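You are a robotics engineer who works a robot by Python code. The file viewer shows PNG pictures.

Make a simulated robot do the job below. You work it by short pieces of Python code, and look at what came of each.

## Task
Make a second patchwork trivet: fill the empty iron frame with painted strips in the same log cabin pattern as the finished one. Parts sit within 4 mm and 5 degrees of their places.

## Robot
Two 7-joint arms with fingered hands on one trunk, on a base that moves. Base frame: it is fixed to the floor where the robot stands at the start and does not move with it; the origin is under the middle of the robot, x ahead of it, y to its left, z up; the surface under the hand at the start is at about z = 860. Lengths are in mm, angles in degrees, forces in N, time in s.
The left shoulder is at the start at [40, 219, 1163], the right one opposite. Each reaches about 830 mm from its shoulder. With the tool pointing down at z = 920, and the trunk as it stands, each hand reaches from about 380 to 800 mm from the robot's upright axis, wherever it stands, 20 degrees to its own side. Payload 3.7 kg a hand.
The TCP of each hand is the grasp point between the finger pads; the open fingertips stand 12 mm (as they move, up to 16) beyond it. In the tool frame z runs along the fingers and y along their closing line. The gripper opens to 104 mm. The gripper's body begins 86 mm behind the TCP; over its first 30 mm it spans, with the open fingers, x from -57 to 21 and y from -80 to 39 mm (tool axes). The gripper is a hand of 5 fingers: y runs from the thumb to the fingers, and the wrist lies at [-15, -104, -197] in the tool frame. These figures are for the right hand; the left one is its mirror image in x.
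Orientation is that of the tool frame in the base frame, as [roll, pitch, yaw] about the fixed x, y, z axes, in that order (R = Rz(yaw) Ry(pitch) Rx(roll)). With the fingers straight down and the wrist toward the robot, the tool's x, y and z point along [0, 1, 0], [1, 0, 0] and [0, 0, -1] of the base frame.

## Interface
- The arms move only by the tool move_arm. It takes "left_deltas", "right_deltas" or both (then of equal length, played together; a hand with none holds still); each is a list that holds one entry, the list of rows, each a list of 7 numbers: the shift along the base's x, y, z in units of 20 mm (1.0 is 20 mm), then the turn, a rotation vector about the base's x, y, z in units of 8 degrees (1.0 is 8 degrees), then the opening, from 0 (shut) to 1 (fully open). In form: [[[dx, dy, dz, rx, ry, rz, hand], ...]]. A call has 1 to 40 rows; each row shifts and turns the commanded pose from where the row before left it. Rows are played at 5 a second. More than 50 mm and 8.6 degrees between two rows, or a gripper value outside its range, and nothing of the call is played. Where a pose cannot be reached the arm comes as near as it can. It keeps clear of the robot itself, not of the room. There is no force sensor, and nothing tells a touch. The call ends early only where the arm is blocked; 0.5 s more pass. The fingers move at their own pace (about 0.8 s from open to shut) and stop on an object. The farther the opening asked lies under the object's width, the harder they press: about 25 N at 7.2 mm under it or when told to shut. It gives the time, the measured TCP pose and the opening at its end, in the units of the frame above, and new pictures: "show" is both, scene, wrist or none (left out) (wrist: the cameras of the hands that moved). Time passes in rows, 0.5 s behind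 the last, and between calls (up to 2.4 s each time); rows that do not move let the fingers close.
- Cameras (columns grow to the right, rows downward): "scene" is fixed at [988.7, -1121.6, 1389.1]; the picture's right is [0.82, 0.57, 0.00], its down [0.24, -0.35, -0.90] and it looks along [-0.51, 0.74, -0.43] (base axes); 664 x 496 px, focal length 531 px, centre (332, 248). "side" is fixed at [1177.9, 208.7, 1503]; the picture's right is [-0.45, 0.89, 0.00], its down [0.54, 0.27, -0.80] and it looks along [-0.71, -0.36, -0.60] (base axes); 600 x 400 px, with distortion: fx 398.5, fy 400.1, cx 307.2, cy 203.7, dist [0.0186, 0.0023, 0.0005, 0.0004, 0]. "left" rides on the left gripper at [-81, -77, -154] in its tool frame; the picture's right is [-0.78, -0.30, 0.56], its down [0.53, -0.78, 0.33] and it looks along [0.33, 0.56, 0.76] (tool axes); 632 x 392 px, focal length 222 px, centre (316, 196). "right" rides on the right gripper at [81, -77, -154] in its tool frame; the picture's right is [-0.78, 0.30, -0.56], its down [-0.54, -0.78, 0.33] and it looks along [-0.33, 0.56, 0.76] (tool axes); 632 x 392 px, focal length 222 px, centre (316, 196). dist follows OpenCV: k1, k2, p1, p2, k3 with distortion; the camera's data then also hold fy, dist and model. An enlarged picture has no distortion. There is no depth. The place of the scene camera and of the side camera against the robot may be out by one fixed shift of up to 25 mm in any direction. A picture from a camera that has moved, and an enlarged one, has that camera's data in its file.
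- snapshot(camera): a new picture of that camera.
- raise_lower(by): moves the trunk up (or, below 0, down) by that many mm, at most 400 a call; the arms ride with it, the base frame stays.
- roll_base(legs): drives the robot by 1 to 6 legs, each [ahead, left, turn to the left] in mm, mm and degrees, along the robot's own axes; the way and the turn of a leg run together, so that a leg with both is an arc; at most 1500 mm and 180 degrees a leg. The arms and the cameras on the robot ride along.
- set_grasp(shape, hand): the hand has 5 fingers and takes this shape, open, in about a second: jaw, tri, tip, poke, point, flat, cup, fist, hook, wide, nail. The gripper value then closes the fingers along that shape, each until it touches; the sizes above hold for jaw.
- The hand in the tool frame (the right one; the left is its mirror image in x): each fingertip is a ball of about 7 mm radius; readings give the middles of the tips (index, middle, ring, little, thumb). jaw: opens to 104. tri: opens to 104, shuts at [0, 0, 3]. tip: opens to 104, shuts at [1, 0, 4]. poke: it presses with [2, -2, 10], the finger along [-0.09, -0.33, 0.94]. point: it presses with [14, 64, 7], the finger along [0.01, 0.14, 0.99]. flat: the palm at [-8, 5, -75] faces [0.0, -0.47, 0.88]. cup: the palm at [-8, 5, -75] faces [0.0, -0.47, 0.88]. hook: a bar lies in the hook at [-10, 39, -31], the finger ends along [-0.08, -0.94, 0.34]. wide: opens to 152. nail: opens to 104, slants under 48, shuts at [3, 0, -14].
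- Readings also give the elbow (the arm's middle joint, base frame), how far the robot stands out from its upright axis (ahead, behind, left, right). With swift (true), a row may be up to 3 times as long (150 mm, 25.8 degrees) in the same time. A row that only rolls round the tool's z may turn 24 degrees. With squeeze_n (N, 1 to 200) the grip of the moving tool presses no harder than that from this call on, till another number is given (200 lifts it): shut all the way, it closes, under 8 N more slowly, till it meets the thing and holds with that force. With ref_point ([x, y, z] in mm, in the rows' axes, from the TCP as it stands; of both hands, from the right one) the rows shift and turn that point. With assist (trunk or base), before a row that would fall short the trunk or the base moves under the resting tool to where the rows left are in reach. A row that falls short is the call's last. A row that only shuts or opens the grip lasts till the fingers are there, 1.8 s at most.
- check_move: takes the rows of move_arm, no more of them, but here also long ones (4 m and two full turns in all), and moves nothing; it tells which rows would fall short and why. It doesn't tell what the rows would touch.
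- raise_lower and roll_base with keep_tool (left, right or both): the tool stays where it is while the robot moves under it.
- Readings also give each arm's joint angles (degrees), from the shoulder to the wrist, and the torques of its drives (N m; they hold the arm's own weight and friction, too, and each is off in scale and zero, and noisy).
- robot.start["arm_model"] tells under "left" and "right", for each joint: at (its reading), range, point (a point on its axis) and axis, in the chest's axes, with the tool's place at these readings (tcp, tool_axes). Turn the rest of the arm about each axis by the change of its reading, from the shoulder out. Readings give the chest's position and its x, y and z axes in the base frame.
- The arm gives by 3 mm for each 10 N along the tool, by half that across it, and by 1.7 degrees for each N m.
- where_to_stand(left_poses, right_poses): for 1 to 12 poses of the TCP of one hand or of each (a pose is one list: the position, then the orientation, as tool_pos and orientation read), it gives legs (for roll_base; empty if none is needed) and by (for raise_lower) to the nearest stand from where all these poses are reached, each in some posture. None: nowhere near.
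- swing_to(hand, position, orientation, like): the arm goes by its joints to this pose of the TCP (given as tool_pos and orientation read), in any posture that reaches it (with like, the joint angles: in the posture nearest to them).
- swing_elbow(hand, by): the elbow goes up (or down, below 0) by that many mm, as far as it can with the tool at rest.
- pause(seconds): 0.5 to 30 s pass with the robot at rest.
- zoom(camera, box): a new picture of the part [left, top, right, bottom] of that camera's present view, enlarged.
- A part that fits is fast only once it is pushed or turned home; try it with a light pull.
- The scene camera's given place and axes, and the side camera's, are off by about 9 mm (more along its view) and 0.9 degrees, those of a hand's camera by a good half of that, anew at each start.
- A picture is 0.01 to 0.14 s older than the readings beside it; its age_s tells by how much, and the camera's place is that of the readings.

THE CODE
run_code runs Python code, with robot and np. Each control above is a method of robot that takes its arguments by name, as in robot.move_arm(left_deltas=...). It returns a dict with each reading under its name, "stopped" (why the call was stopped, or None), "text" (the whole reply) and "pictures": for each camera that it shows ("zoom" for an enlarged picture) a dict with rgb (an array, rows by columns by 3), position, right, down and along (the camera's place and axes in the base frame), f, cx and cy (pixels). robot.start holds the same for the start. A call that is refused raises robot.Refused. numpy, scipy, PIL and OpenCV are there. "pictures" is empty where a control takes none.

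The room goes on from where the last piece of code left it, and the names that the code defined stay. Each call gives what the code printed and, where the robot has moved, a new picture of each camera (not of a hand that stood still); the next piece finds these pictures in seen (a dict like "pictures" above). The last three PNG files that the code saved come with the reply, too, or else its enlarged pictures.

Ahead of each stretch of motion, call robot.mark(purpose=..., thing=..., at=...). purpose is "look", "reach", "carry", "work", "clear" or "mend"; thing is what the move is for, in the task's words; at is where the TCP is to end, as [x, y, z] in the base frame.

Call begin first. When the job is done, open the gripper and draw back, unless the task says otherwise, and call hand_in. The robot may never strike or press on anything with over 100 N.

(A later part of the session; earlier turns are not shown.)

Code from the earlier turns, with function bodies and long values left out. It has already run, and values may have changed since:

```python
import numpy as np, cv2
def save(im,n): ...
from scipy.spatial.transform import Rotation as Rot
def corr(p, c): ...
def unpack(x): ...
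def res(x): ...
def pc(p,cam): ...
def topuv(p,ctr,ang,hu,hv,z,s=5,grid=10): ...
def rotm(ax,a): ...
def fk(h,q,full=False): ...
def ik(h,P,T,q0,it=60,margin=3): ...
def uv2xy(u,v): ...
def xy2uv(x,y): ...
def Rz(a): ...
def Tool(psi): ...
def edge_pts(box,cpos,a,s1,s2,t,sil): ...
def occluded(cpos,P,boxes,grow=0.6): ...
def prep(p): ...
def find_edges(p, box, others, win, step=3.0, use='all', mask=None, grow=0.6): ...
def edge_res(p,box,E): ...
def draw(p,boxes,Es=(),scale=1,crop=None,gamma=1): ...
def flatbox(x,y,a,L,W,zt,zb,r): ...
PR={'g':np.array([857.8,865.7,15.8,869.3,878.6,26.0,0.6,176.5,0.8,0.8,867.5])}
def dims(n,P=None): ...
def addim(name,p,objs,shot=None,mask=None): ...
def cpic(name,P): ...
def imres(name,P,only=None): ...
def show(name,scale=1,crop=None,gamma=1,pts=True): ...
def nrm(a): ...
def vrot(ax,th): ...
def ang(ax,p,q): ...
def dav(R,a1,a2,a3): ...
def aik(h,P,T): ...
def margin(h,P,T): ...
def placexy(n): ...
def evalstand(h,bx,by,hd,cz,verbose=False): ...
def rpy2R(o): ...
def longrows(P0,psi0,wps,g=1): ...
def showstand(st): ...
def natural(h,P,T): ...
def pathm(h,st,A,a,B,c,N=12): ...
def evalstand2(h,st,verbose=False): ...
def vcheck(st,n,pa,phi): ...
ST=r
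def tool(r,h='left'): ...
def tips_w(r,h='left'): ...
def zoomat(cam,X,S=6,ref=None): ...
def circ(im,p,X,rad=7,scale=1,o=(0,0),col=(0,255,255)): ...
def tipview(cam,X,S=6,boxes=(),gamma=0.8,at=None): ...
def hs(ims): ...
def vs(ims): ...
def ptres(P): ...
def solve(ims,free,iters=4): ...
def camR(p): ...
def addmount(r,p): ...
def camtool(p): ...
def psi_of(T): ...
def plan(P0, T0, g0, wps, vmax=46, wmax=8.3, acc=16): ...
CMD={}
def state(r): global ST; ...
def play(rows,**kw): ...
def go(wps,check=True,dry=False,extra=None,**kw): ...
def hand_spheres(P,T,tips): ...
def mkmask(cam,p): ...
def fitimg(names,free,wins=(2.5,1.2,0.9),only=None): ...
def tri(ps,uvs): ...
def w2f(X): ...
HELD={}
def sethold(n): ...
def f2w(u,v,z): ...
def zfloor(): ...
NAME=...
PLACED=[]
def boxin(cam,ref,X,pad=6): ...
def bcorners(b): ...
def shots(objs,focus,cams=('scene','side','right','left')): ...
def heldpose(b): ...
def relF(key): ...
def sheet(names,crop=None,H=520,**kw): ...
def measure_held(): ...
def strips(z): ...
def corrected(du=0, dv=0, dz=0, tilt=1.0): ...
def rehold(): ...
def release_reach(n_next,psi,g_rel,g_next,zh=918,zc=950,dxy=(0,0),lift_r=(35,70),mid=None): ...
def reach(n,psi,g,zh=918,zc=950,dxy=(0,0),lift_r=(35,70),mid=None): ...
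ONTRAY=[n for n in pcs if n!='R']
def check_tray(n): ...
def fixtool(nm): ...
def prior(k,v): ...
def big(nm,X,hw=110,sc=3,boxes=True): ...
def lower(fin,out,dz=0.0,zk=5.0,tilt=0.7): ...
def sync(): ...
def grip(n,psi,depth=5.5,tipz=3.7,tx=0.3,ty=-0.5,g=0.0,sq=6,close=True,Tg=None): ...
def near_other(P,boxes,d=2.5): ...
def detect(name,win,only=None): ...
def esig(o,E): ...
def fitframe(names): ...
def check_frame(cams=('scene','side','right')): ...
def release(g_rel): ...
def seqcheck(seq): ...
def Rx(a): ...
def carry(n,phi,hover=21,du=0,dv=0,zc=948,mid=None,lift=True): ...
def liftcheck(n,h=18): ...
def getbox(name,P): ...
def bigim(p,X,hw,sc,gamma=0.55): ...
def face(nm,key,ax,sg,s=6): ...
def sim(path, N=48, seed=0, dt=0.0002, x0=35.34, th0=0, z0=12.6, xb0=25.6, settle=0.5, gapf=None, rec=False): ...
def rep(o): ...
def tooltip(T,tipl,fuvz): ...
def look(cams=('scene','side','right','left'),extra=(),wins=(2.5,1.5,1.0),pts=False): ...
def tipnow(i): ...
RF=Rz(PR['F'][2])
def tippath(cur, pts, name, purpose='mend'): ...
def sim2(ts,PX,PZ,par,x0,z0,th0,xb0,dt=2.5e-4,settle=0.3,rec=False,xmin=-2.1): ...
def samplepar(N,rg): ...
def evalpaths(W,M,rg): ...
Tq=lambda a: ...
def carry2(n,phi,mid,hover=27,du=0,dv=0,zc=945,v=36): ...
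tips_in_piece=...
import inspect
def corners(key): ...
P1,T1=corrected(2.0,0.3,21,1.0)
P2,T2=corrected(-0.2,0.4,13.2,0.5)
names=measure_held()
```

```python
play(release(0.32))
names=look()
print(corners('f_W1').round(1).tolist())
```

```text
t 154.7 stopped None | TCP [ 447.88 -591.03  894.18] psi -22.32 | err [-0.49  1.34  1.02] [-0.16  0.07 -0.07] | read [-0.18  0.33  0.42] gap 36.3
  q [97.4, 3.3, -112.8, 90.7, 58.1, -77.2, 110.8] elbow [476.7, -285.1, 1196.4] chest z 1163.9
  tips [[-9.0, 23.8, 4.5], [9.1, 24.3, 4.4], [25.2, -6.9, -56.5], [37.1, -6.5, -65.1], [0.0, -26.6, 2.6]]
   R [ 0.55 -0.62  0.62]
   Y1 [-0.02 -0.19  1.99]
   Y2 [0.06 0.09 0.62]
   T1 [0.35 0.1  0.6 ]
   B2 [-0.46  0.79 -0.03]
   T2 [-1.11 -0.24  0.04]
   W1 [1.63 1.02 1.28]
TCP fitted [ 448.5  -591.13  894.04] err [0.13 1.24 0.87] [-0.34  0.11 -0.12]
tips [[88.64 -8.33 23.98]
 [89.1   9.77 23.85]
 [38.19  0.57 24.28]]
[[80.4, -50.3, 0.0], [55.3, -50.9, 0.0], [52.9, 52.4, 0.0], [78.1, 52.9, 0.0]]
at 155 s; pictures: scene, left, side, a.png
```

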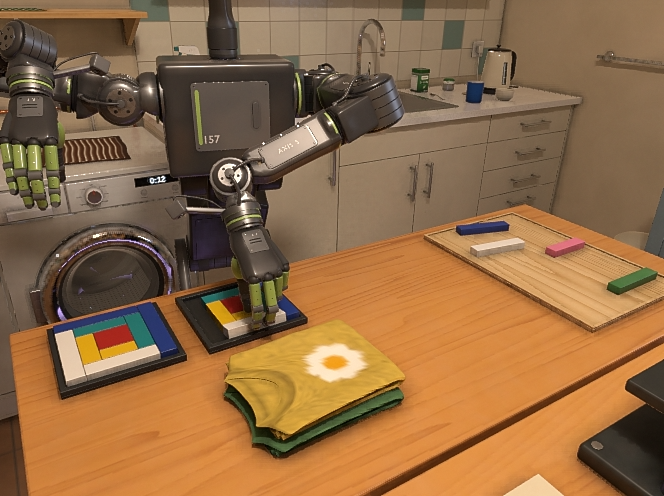

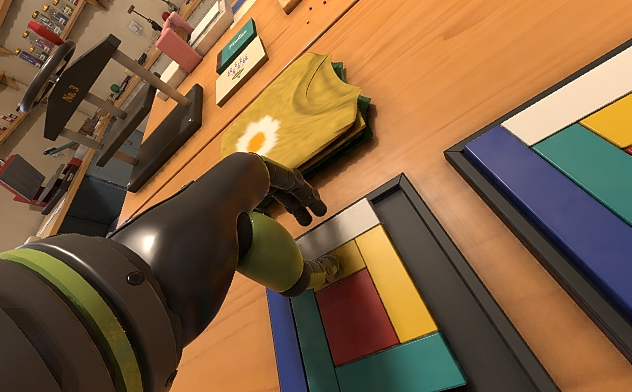

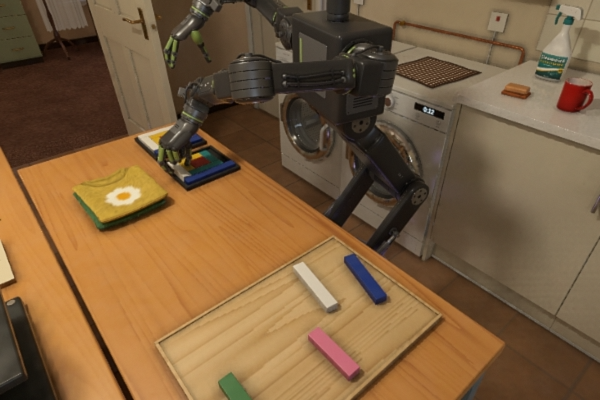

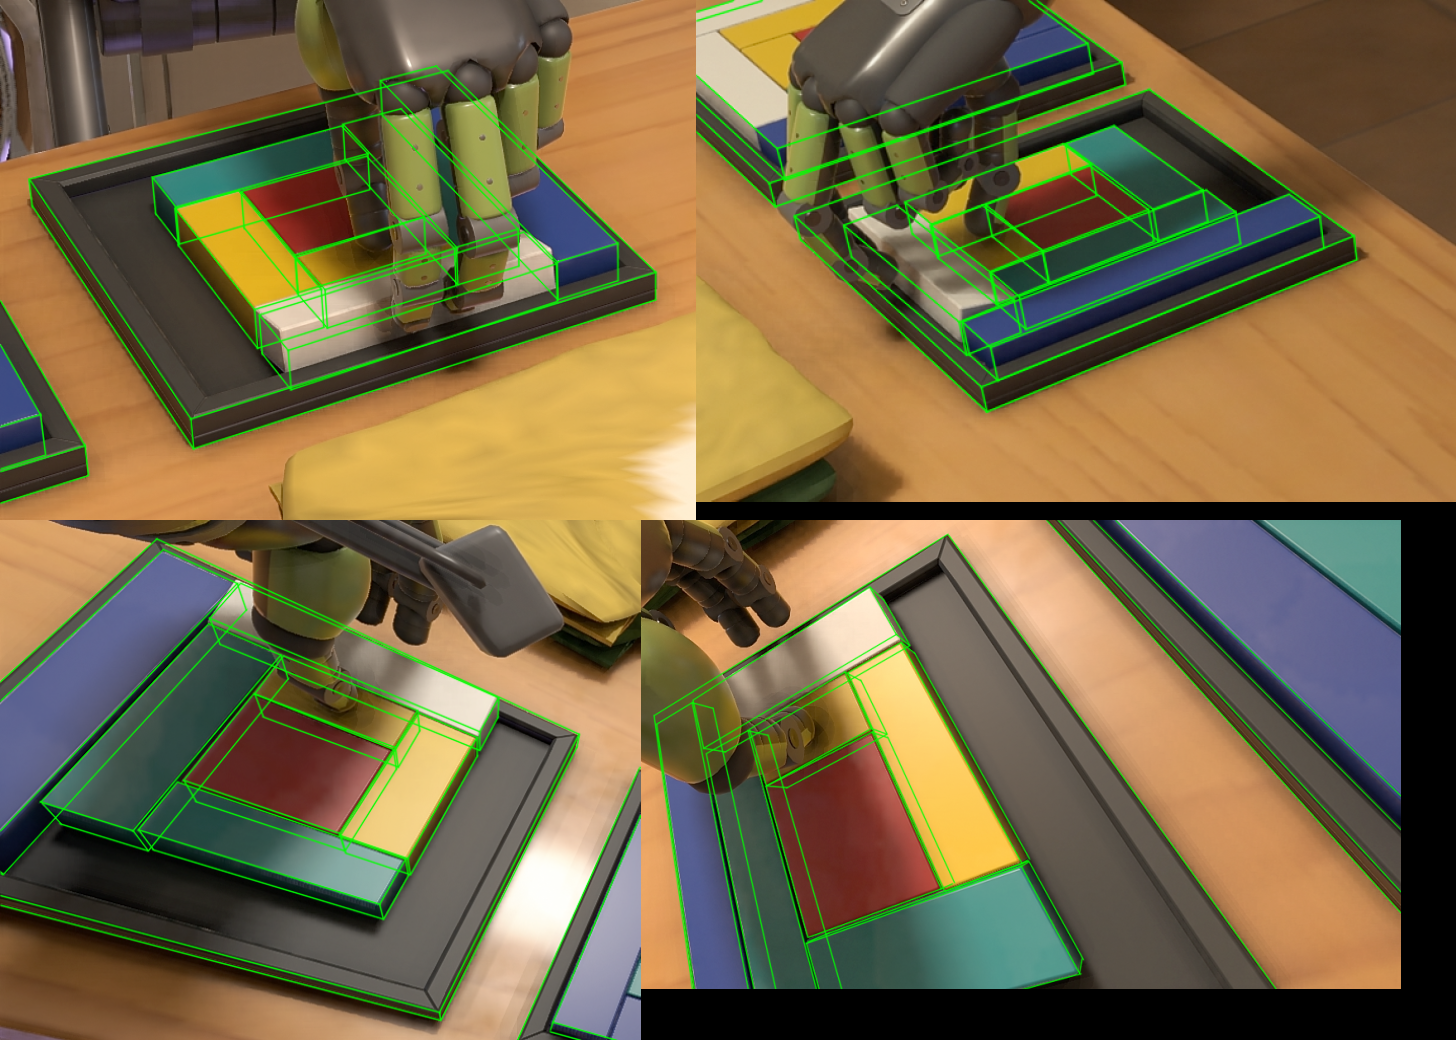

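```python
PLACED.remove('W1')
k='h_W1#900'; PR[k]=PR[HELD['key']].copy(); print(PR[k])
c,R,h=getbox(k,PR)[:3]
# seed: tilted about its long axis, outer edge on the rim
R0=RF@Rot.from_rotvec(np.radians([0,-14,0])).as_matrix()@RF.T@R
c0=f2w(64.5,0.5,zfloor()+11.5)
PR[k]=heldpose((c0,R0))
names=look(extra=[k],wins=(4,2.5,1.5,1.0),pts=True)
print(relF(k)); print(corners(k).round(1).tolist())
save(sheet(names,draw=False) if 'draw' in inspect.signature(sheet).parameters else sheet(names),'b')
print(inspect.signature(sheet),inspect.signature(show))
```

```text
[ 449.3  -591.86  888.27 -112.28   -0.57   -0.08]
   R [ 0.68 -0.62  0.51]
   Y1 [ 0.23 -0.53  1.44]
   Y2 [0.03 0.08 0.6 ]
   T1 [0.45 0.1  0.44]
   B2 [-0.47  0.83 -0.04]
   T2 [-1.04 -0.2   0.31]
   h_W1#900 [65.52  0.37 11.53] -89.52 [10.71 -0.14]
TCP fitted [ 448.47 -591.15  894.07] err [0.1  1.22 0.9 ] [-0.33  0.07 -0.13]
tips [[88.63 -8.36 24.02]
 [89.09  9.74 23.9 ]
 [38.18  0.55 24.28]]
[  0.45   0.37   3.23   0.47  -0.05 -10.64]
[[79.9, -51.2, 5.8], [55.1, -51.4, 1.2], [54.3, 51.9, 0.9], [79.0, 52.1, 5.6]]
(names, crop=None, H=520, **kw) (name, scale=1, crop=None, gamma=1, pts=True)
at 155 s; pictures: a.png, b.png
```

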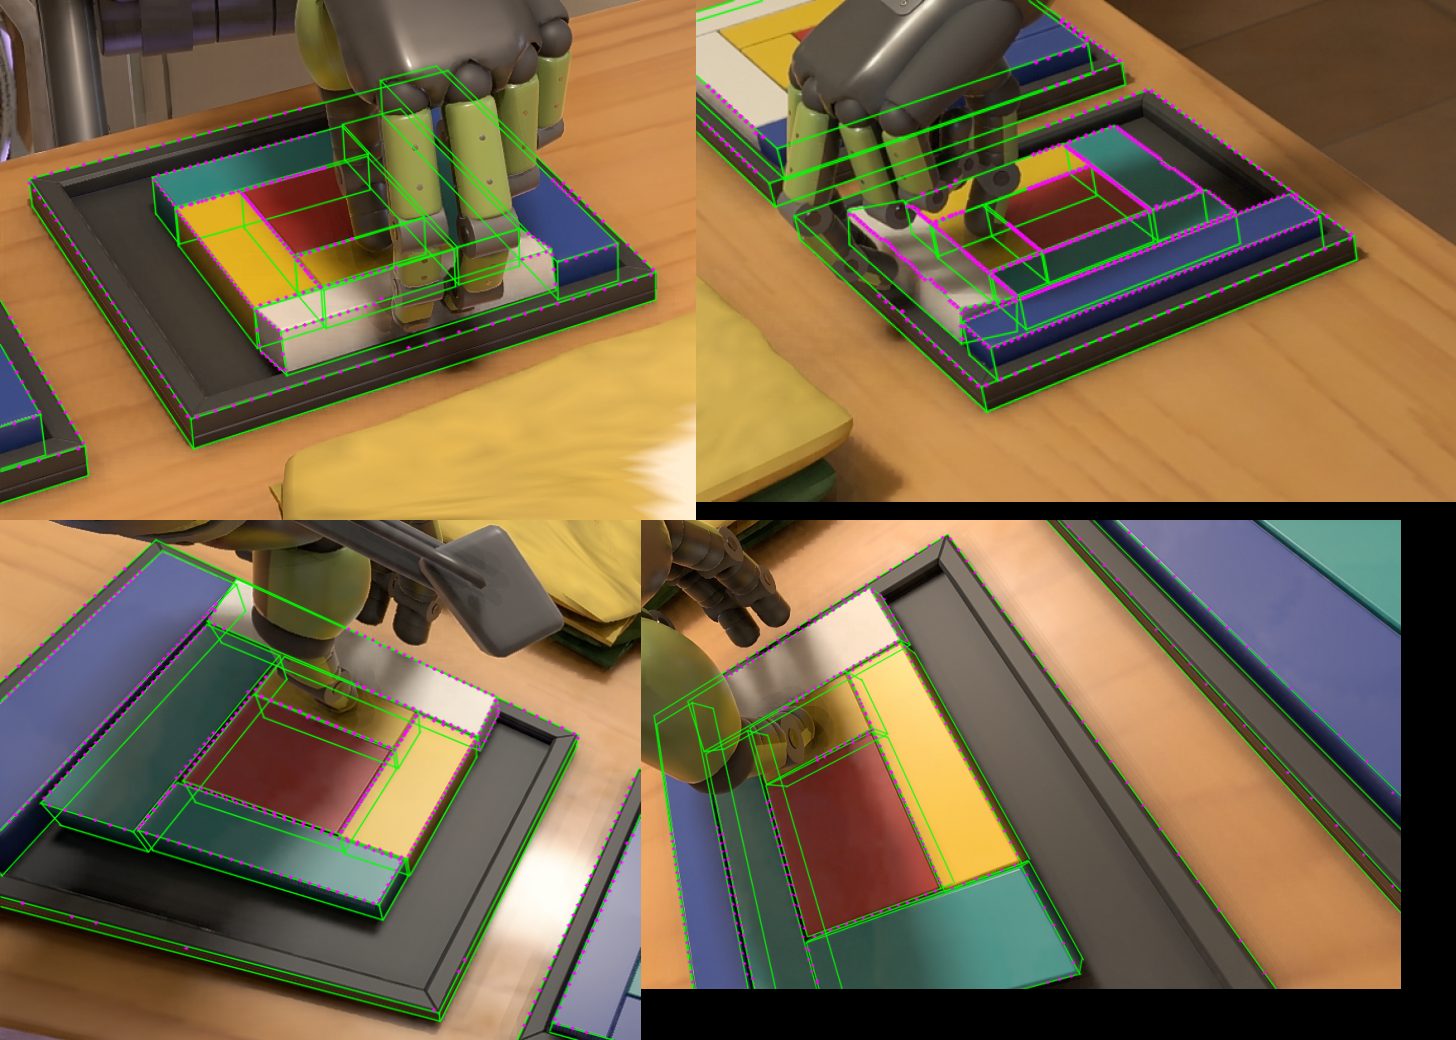

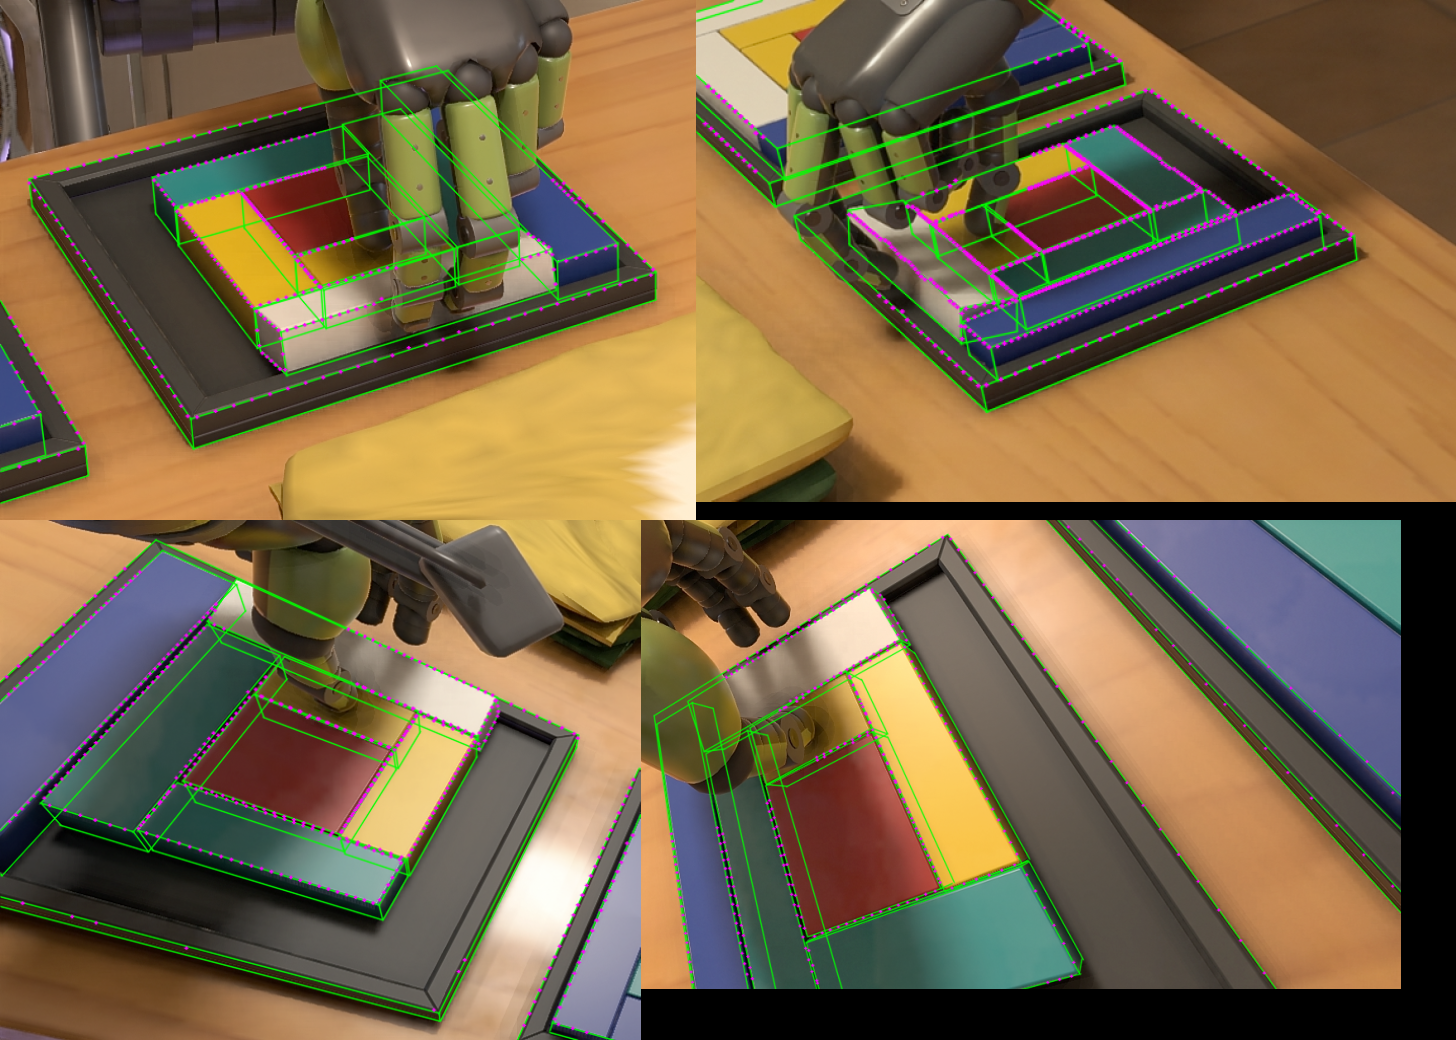

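```python
cur=tipnow([0,1]); print(cur)
tipw=f2w(cur[0],cur[1],cur[2]+zfloor())
dR=RF@Rot.from_rotvec(np.radians([0,3,0])).as_matrix()@RF.T
Tn=dR@CMD['T']; Pn=tipw+dR@(CMD['P']-tipw)
def tp(u,v,z): return Pn+RF@(np.array([u,v,z])-cur)
wps=[dict(p=tp(85,-7,31),T=Tn,v=6,r=2),dict(p=tp(82.3,-8,28.2),v=3,r=1),dict(p=tp(79.5,-8,24.3),v=1.5)]
robot.mark(purpose='work',thing=NAME['W1'],at=wps[-1]['p'].round().tolist())
go(wps)
PR[k]=heldpose((f2w(65,0.4,zfloor()+9.5),RF@Rot.from_rotvec(np.radians([0,-3,0])).as_matrix()@RF.T@R))
names=look(extra=[k],wins=(4,2.5,1.5,1.0),pts=True)
print(relF(k)); print(corners(k).round(1).tolist())
```

```text
[88.86  0.69 23.96]
8 rows
t 156.7 stopped None | TCP [ 436.08 -595.81  894.06] psi -22.45 | err [-0.48  1.08 -0.69] [-0.04 -0.04 -0.2 ] | read [-0.98  0.81  1.14] gap 34.2
  q [96.8, 2.3, -111.0, 88.8, 61.3, -77.4, 108.5] elbow [468.9, -291.8, 1194.8] chest z 1163.9
  tips [[-9.0, 23.8, 4.5], [9.1, 24.3, 4.4], [25.1, -7.2, -54.9], [36.0, -7.7, -61.6], [-0.1, -24.9, 2.9]]
   R [ 0.32 -0.57  0.47]
   Y1 [ 0.38 -0.63  0.52]
   Y2 [-0.4   0.15  0.5 ]
   T1 [0.13 0.07 0.01]
   B2 [-0.49  0.8  -0.06]
   T2 [-0.94 -0.24 -0.02]
   h_W1#900 [65.03 -0.23  8.1 ] -90.19 [-1.63 -0.09]
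TCP fitted [ 436.5  -595.57  894.75] err [-0.06  1.32 -0.01] [-0.16 -0.03 -0.15]
tips [[ 79.03 -17.03  23.43]
 [ 79.5    1.07  23.34]
 [ 30.36  -8.19  26.01]]
[-0.04 -0.23 -0.2  -0.19 -0.08  1.63]
[[77.2, -51.9, -0.5], [52.0, -51.8, 0.2], [52.4, 51.4, 0.1], [77.6, 51.4, -0.6]]
at 157 s; pictures: scene, left, side, a.png
```

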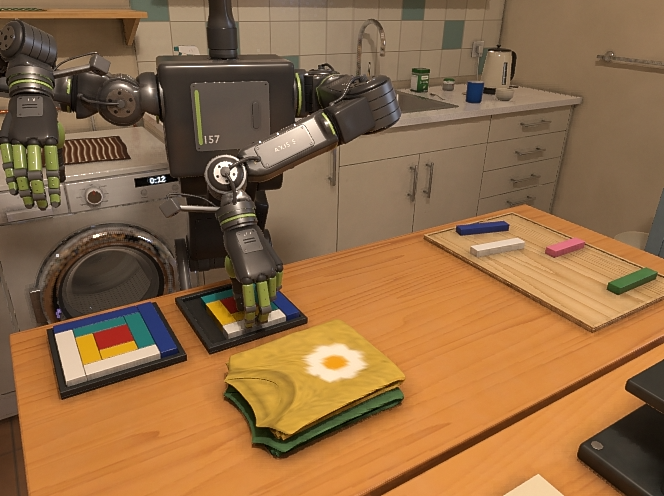

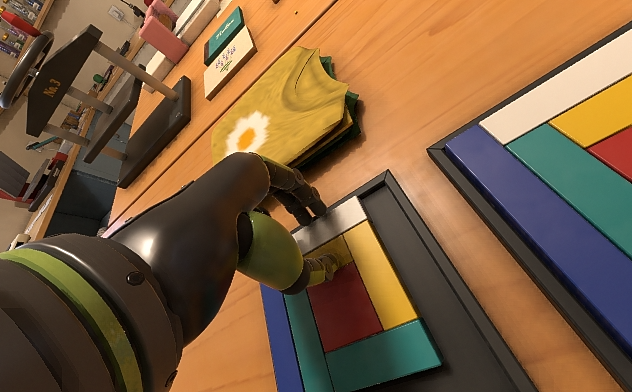

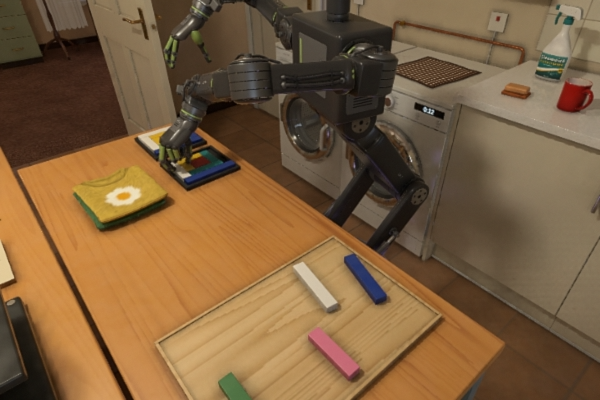

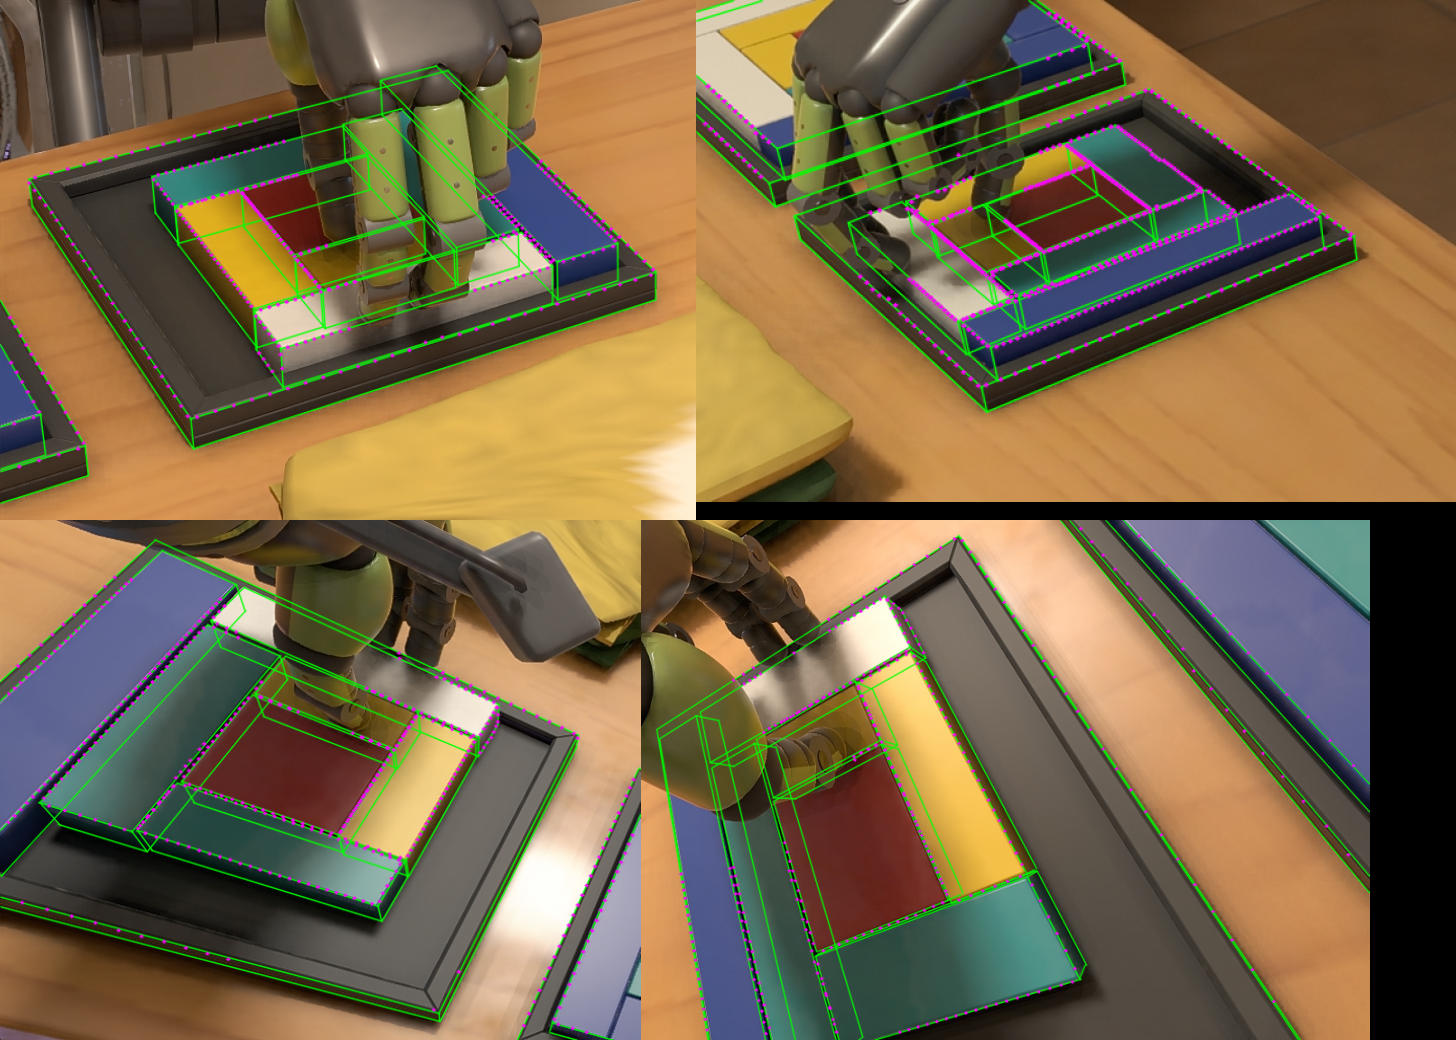

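```python
e=PR[k]; PR['f_W1']=np.array([e[0],e[1],e[3]]); PLACED.append('W1'); print(relF('f_W1'))
print(PR['t_W2'],PR['t_B1'])
psi=PR['t_W2'][2]-90
P0=CMD['P']; tgt=np.r_[PR['t_W2'][:2],914]
for mid in ([],[dict(p=[600,-300,945],r=200,T=Tool(-27),g=0.34)]):
    print('mid',mid)
    try: go([dict(p=[P0[0],P0[1],945],r=(35,70),v=30)]+mid+[dict(p=[tgt[0],tgt[1],945],T=Tool(psi),g=0.345,r=(90,28)),dict(p=tgt,v=25)],dry=True)
    except Exception as ex: print(ex)
```

```text
[-0.04 -0.23  0.   -0.19  0.    0.  ]
[666.57 -47.43  58.44] [599.73  35.01  51.5 ]
mid []
18 rows
[[ 436.56 -596.89  894.75    0.      0.      0.      0.32]
 [ 436.56 -596.89  902.56    0.      0.      0.      0.32]
 [ 438.22 -592.94  925.17   -0.     -0.01   -0.07    0.32]
 [ 448.47 -568.44  941.04   -0.01   -0.07   -0.48    0.32]
 [ 464.54 -530.05  945.     -0.03   -0.17   -1.13    0.32]
 [ 482.09 -488.12  945.     -0.05   -0.27   -1.84    0.32]
 [ 499.64 -446.2   945.     -0.06   -0.38   -2.55    0.33]
 [ 517.19 -404.27  945.     -0.08   -0.48   -3.27    0.33]
 [ 534.74 -362.35  945.     -0.1    -0.59   -3.98    0.33]
 [ 552.29 -320.42  945.     -0.12   -0.7    -4.69    0.33]
 [ 569.84 -278.5   945.     -0.13   -0.8    -5.4     0.33]
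 [ 587.39 -236.57  945.     -0.15   -0.91   -6.11    0.34]
 [ 604.94 -194.65  945.     -0.17   -1.01   -6.82    0.34]
 [ 622.49 -152.73  945.     -0.19   -1.12   -7.53    0.34]
 [ 639.71 -111.6   944.59   -0.2    -1.22   -8.23    0.34]
 [ 653.42  -78.83  940.86   -0.22   -1.3    -8.78    0.34]
 [ 662.89  -56.21  932.3    -0.23   -1.36   -9.17    0.34]
 [ 666.5   -47.59  919.46   -0.23   -1.38   -9.31    0.34]
 [ 666.57  -47.43  914.     -0.23   -1.38   -9.32    0.34]]
mid [{'p': [600, -300, 945], 'r': 200, 'T': array([[ 0.45,  0.89,  0.  ],
       [ 0.89, -0.45,  0.  ],
       [ 0.  ,  0.  , -1.  ]]), 'g': 0.34}]
18 rows
[[ 436.56 -596.89  894.75    0.      0.      0.      0.32]
 [ 436.56 -596.89  902.62    0.      0.      0.      0.32]
 [ 438.69 -593.03  925.36   -0.     -0.02   -0.06    0.32]
 [ 451.61 -569.56  941.13   -0.02   -0.13   -0.44    0.32]
 [ 471.82 -532.85  945.     -0.04   -0.3    -1.02    0.32]
 [ 493.81 -492.89  945.     -0.06   -0.49   -1.66    0.33]
 [ 515.81 -452.93  945.     -0.09   -0.67   -2.3     0.33]
 [ 537.4  -412.75  945.     -0.11   -0.85   -2.95    0.33]
 [ 557.87 -371.99  945.     -0.13   -1.01   -3.62    0.33]
 [ 577.07 -330.61  945.     -0.14   -1.15   -4.3     0.34]
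 [ 594.83 -288.6   945.     -0.16   -1.26   -5.02    0.34]
 [ 610.94 -245.92  945.     -0.17   -1.34   -5.75    0.34]
 [ 625.13 -202.58  945.     -0.17   -1.38   -6.52    0.34]
 [ 637.27 -158.61  945.     -0.18   -1.39   -7.31    0.34]
 [ 648.69 -115.28  944.62   -0.18   -1.39   -8.09    0.34]
 [ 657.81  -80.67  940.93   -0.18   -1.39   -8.71    0.34]
 [ 664.11  -56.77  932.38   -0.18   -1.39   -9.15    0.34]
 [ 666.52  -47.6   919.5    -0.18   -1.39   -9.31    0.34]
 [ 666.57  -47.43  914.     -0.18   -1.39   -9.32    0.34]]
at 157 s; pictures: scene, side
```

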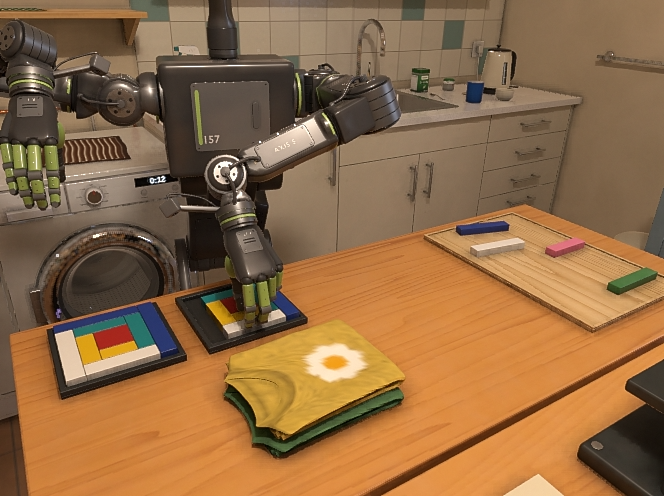

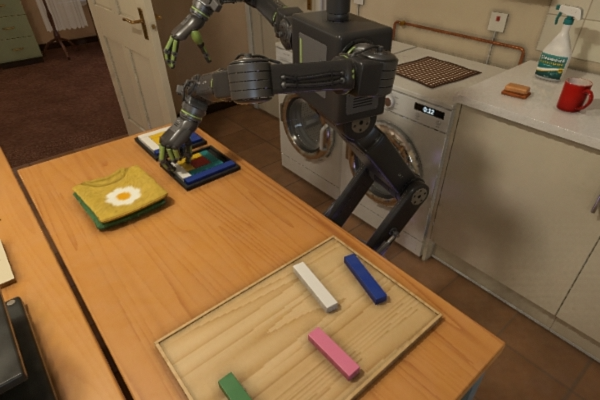

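```python
reach('W2',psi,0.345,zh=914,zc=945,mid=[dict(p=[600,-300,945],r=200,T=Tool(-27),g=0.34)])
names=check_tray('W2')
```

```text
18 rows
t 161.4 stopped None | TCP [666.84 -44.94 914.86] psi -31.74 | err [0.27 2.49 0.86] [-0.05 -0.22 -0.17] | read [0.46 0.04 0.24] gap 34.9
  q [118.5, 108.8, -120.0, 108.5, 75.9, -53.2, 7.9] elbow [343.9, 186.6, 1109.6] chest z 1163.1
  tips [[-9.0, 23.8, 4.5], [9.5, 24.7, 3.8], [25.1, -7.2, -54.9], [36.2, -8.5, -63.1], [0.3, -26.0, 2.7]]
fit 0.5 pts 224 moved [-0.07  0.02 -0.02] shot [0.25 0.79 0.47 0.25 0.24 0.27]
TCP fitted [666.7  -45.4  913.92] err [ 0.13  2.03 -0.08] [-0.13 -0.14 -0.6 ]
at 161 s; pictures: scene, left, side, a.png
```

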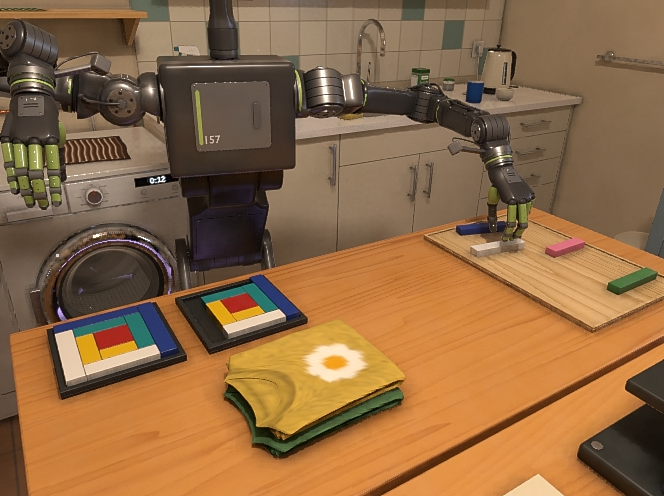

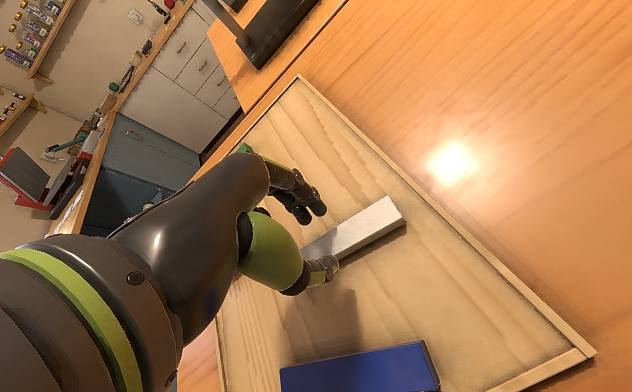

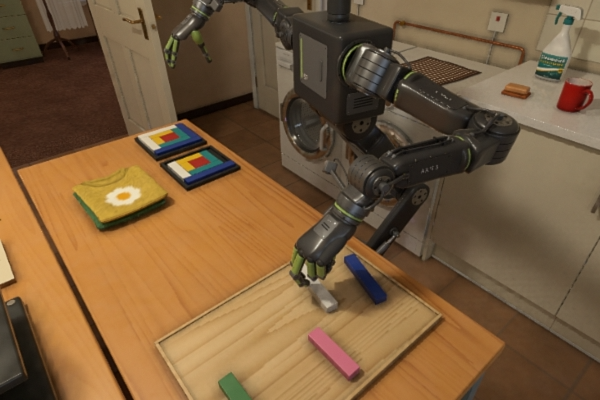

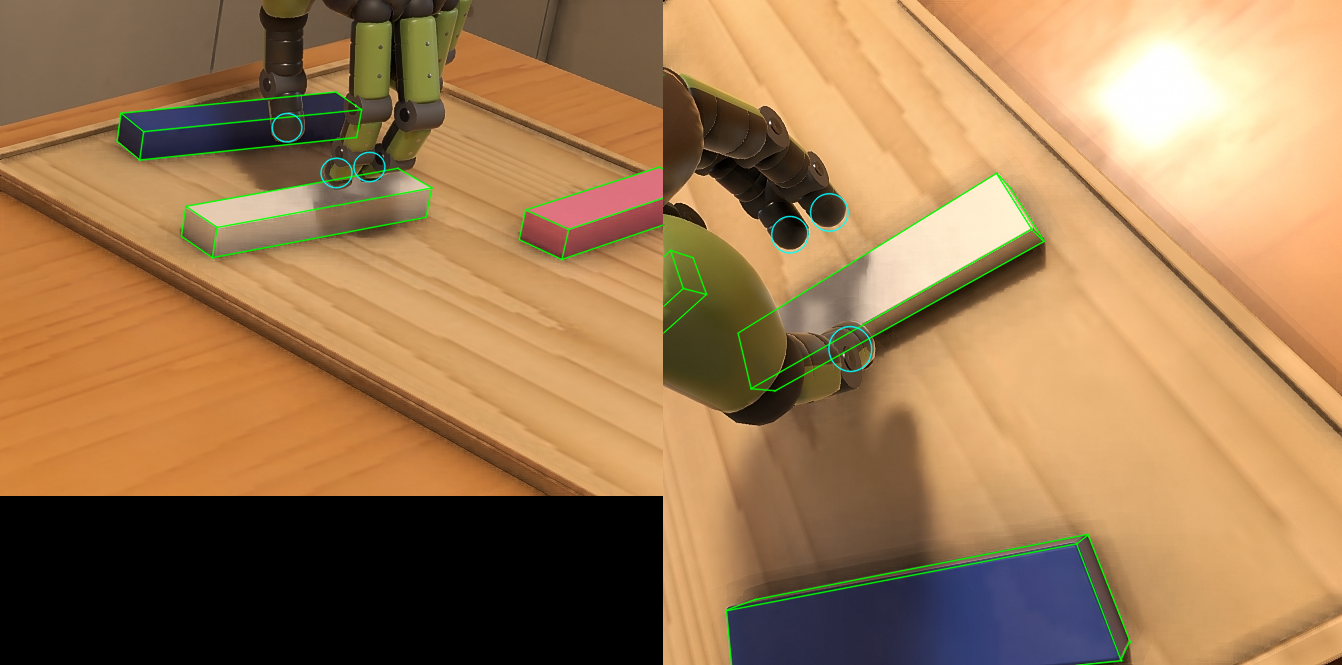

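```python
stP,stT=ST['P'].copy(),ST['T'].copy()
check_frame()
for n in PLACED: print(n,corners('f_'+n)[:,:2].round(1).tolist())
ST['P'],ST['T']=stP,stT
a=PR['t_W2'][2]-90
grip('W2',a,depth=4.3,tipz=3.5,tx=0,ty=-0.6,sq=6,Tg=Tool(a)@Rx(-0.5))
names=liftcheck('W2')
```

```text
frame moved [-0.01 -0.02  0.04]
   R [ 0.44 -0.36  0.41]
   Y1 [ 0.47 -0.09 -0.06]
   Y2 [-0.38  0.12  0.36]
   T1 [ 0.16  0.2  -0.1 ]
   B2 [-0.34  0.73 -0.01]
   T2 [-0.9  -0.16 -0.06]
   W1 [ 0.25 -0.45 -0.03]
R [[-25.4, 25.1], [25.9, 25.4], [26.2, -25.8], [-25.0, -26.2]]
Y1 [[26.9, 25.5], [52.1, 25.5], [52.1, -25.7], [26.9, -25.7]]
Y2 [[51.2, -26.1], [51.3, -51.3], [-25.9, -51.8], [-26.1, -26.6]]
T1 [[-51.4, 25.8], [-26.2, 25.8], [-26.4, -51.5], [-51.6, -51.4]]
B2 [[77.3, 78.4], [77.3, 53.2], [-78.0, 53.2], [-78.0, 78.4]]
T2 [[50.8, 51.4], [50.7, 26.2], [-52.6, 26.3], [-52.5, 51.5]]
W1 [[77.9, -52.1], [52.7, -52.1], [52.7, 51.2], [77.9, 51.2]]
5 rows
t 163.8 stopped None | TCP [665.83 -49.17 885.24] psi -31.26 | err [-1.16 -1.46  0.26] [0.16 0.16 0.33] | read [-0.53  0.77 -0.04] gap 20.7
  q [116.5, 107.7, -124.3, 107.9, 73.3, -47.1, 10.7] elbow [349.3, 186.4, 1115.6] chest z 1163.1
  tips [[-9.9, 16.0, 4.9], [9.4, 16.5, 4.3], [25.4, -6.4, -58.7], [35.7, -8.3, -65.0], [-0.2, -20.2, 2.9]]
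in hand [ 0.   -0.63  7.5 ]
3 rows
t 164.8 stopped None | TCP [666.12 -49.93 904.34] psi -31.29 | err [-0.87 -2.22  1.36] [0.15 0.2  0.3 ] | read [-0.12  1.13 -0.34] gap 20.7
  q [118.9, 108.5, -122.6, 108.6, 74.1, -51.3, 9.8] elbow [344.8, 186.6, 1110.8] chest z 1163.1
  tips [[-8.4, 15.9, 4.3], [9.4, 16.5, 4.3], [24.4, -5.8, -65.0], [37.3, -6.0, -70.6], [-0.2, -20.2, 2.9]]
fit 0.36 pose-pred [-0.28  0.44 -0.08 -0.13  2.45 -0.38] sd [0.07 0.1  0.08 0.09 0.39 0.09]
TCP fitted [666.02 -48.76 903.31] err [-0.97 -1.05  0.33] [ 0.24  0.28 -0.04]
tips in piece frame (z from top) [[ -9.98 -16.52  -3.88]
 [  7.83 -17.1   -3.95]
 [ -1.83  19.62  -4.15]]
at 165 s; pictures: scene, left, side, b.png, a.png
```

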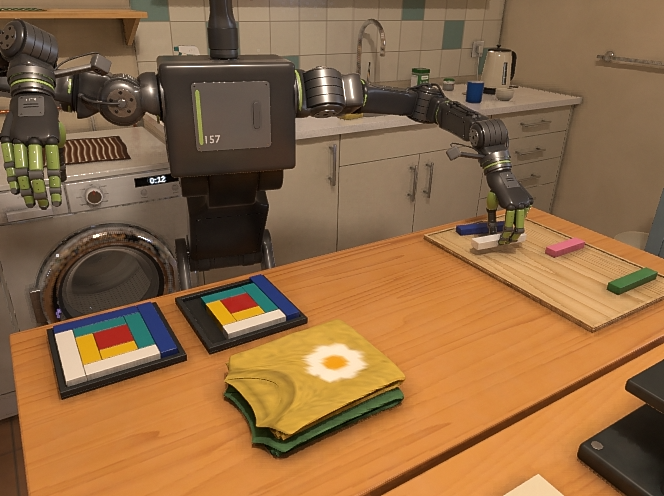

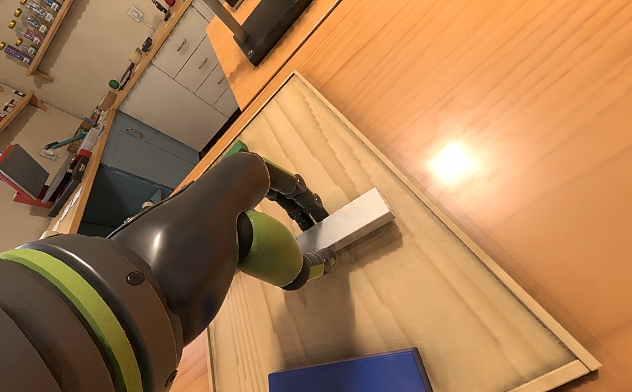

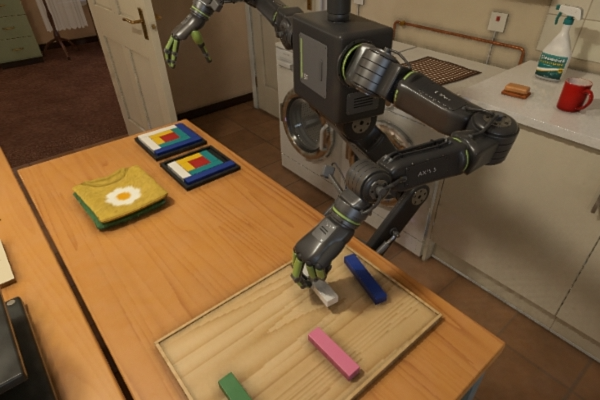

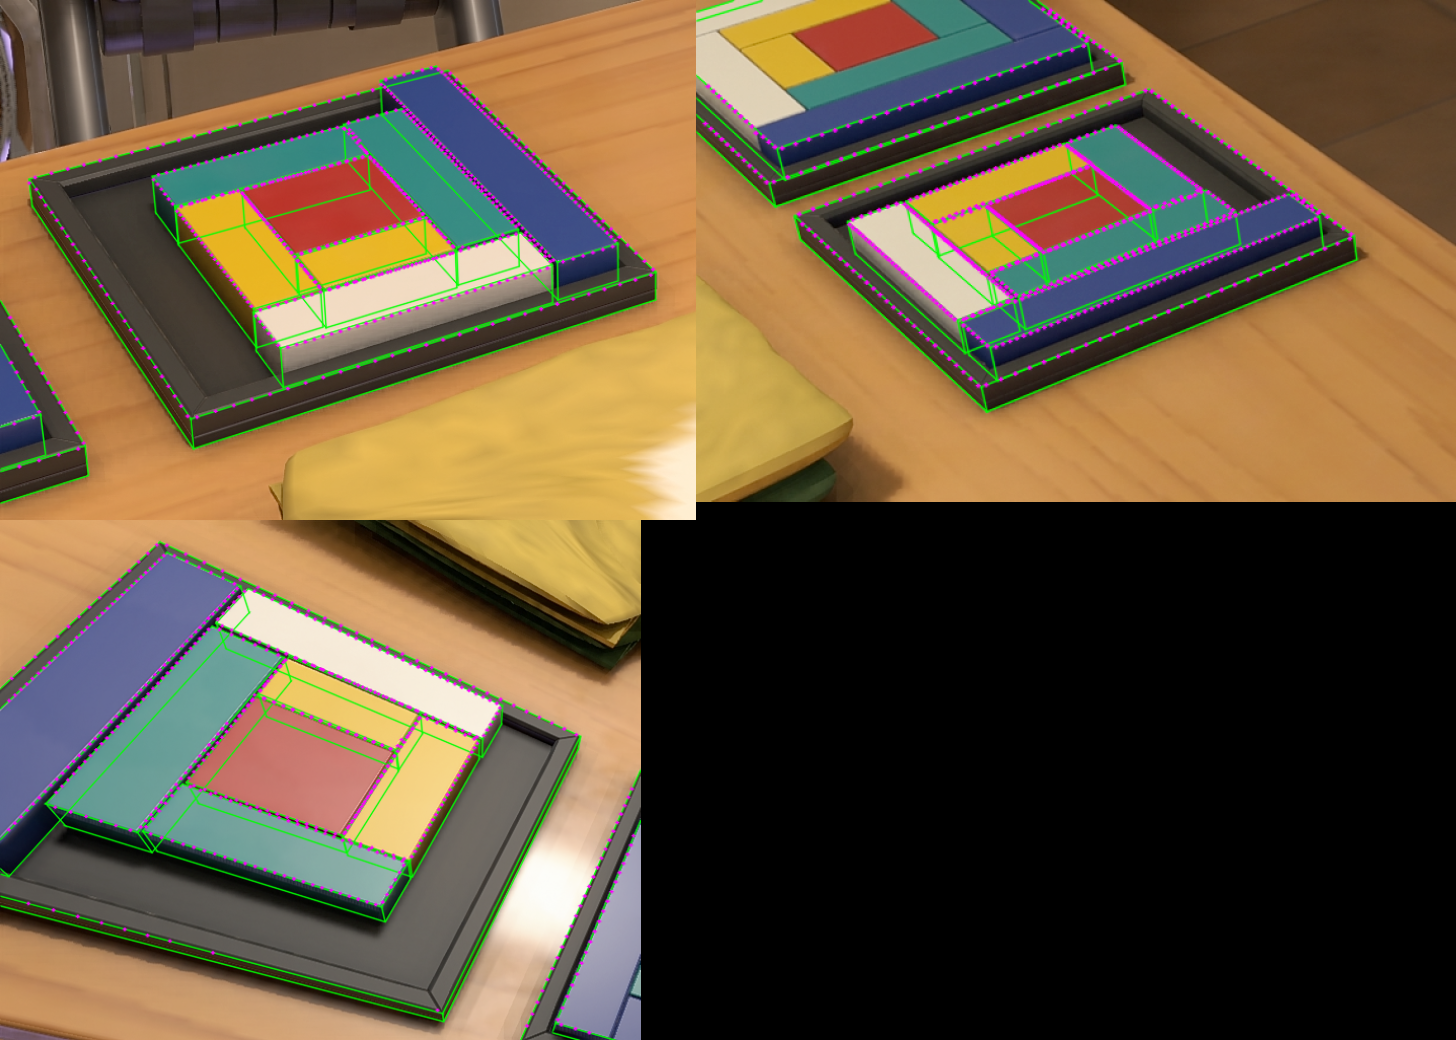

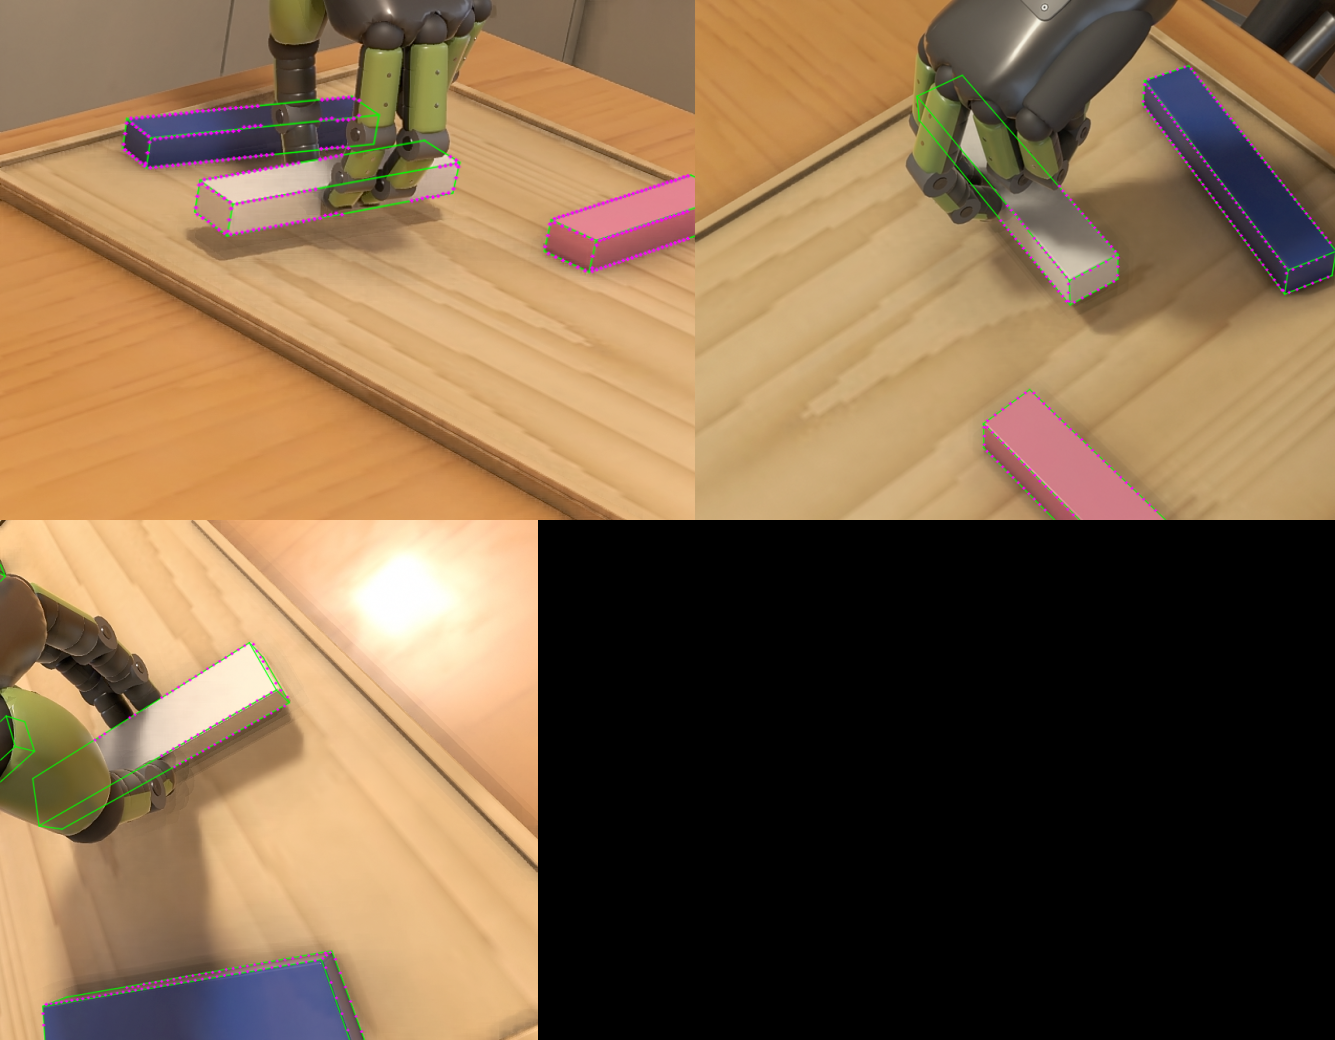

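```python
rehold(); sync(); ONTRAY.remove('W2')
carry2('W2',-90,[(590,-350,-68)],hover=27,du=-0.7,dv=-2.5)
names=measure_held(); fixtool(names[-1]); print(tips_in_piece(), ST['left_finger_gap'])
print(corners(HELD['key']).round(1).tolist())
```

```text
24 rows
t 170.6 stopped None | TCP [ 371.91 -634.12  910.68] psi -111.90 | err [-0.45 -0.2   1.04] [-0.21  0.38  0.49] | read [-0.21  0.42 -1.58] gap 20.7
  q [92.4, 10.5, -105.3, 82.7, 99.9, -35.9, -7.5] elbow [496.9, -254.1, 1173.1] chest z 1164.8
  tips [[-8.4, 15.9, 4.3], [9.4, 16.5, 4.3], [24.8, -4.8, -64.0], [36.6, -5.9, -70.9], [-0.2, -20.2, 2.9]]
fit 0.33 pose-pred [ 1.02  0.94 -1.71 -1.01 -1.36  0.73] sd [0.07 0.05 0.08 0.06 0.37 0.09]
{'shot_right49': array([-0.05,  0.29,  0.04, -0.06, -0.18,  0.01]), 'shot_left49': array([ 0.02,  2.03,  0.85, -0.01,  0.1 , -0.11])}
rel. to its place (u,v,z,yaw,tilt u,tilt v): [-0.51 -1.63 26.32 -0.54 -1.66  1.08]
TCP fitted [ 373.33 -633.42  909.05] err [ 0.97  0.5  -0.59] [-0.13  0.49  0.54]
[[ -9.27 -16.86  -4.29]
 [  8.54 -17.11  -4.19]
 [ -1.8   19.41  -3.62]] 20.7
[[77.1, -55.0, 24.7], [76.9, -80.1, 25.5], [-52.4, -78.9, 27.9], [-52.2, -53.7, 27.2]]
at 171 s; pictures: scene, left, side, a.png
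```

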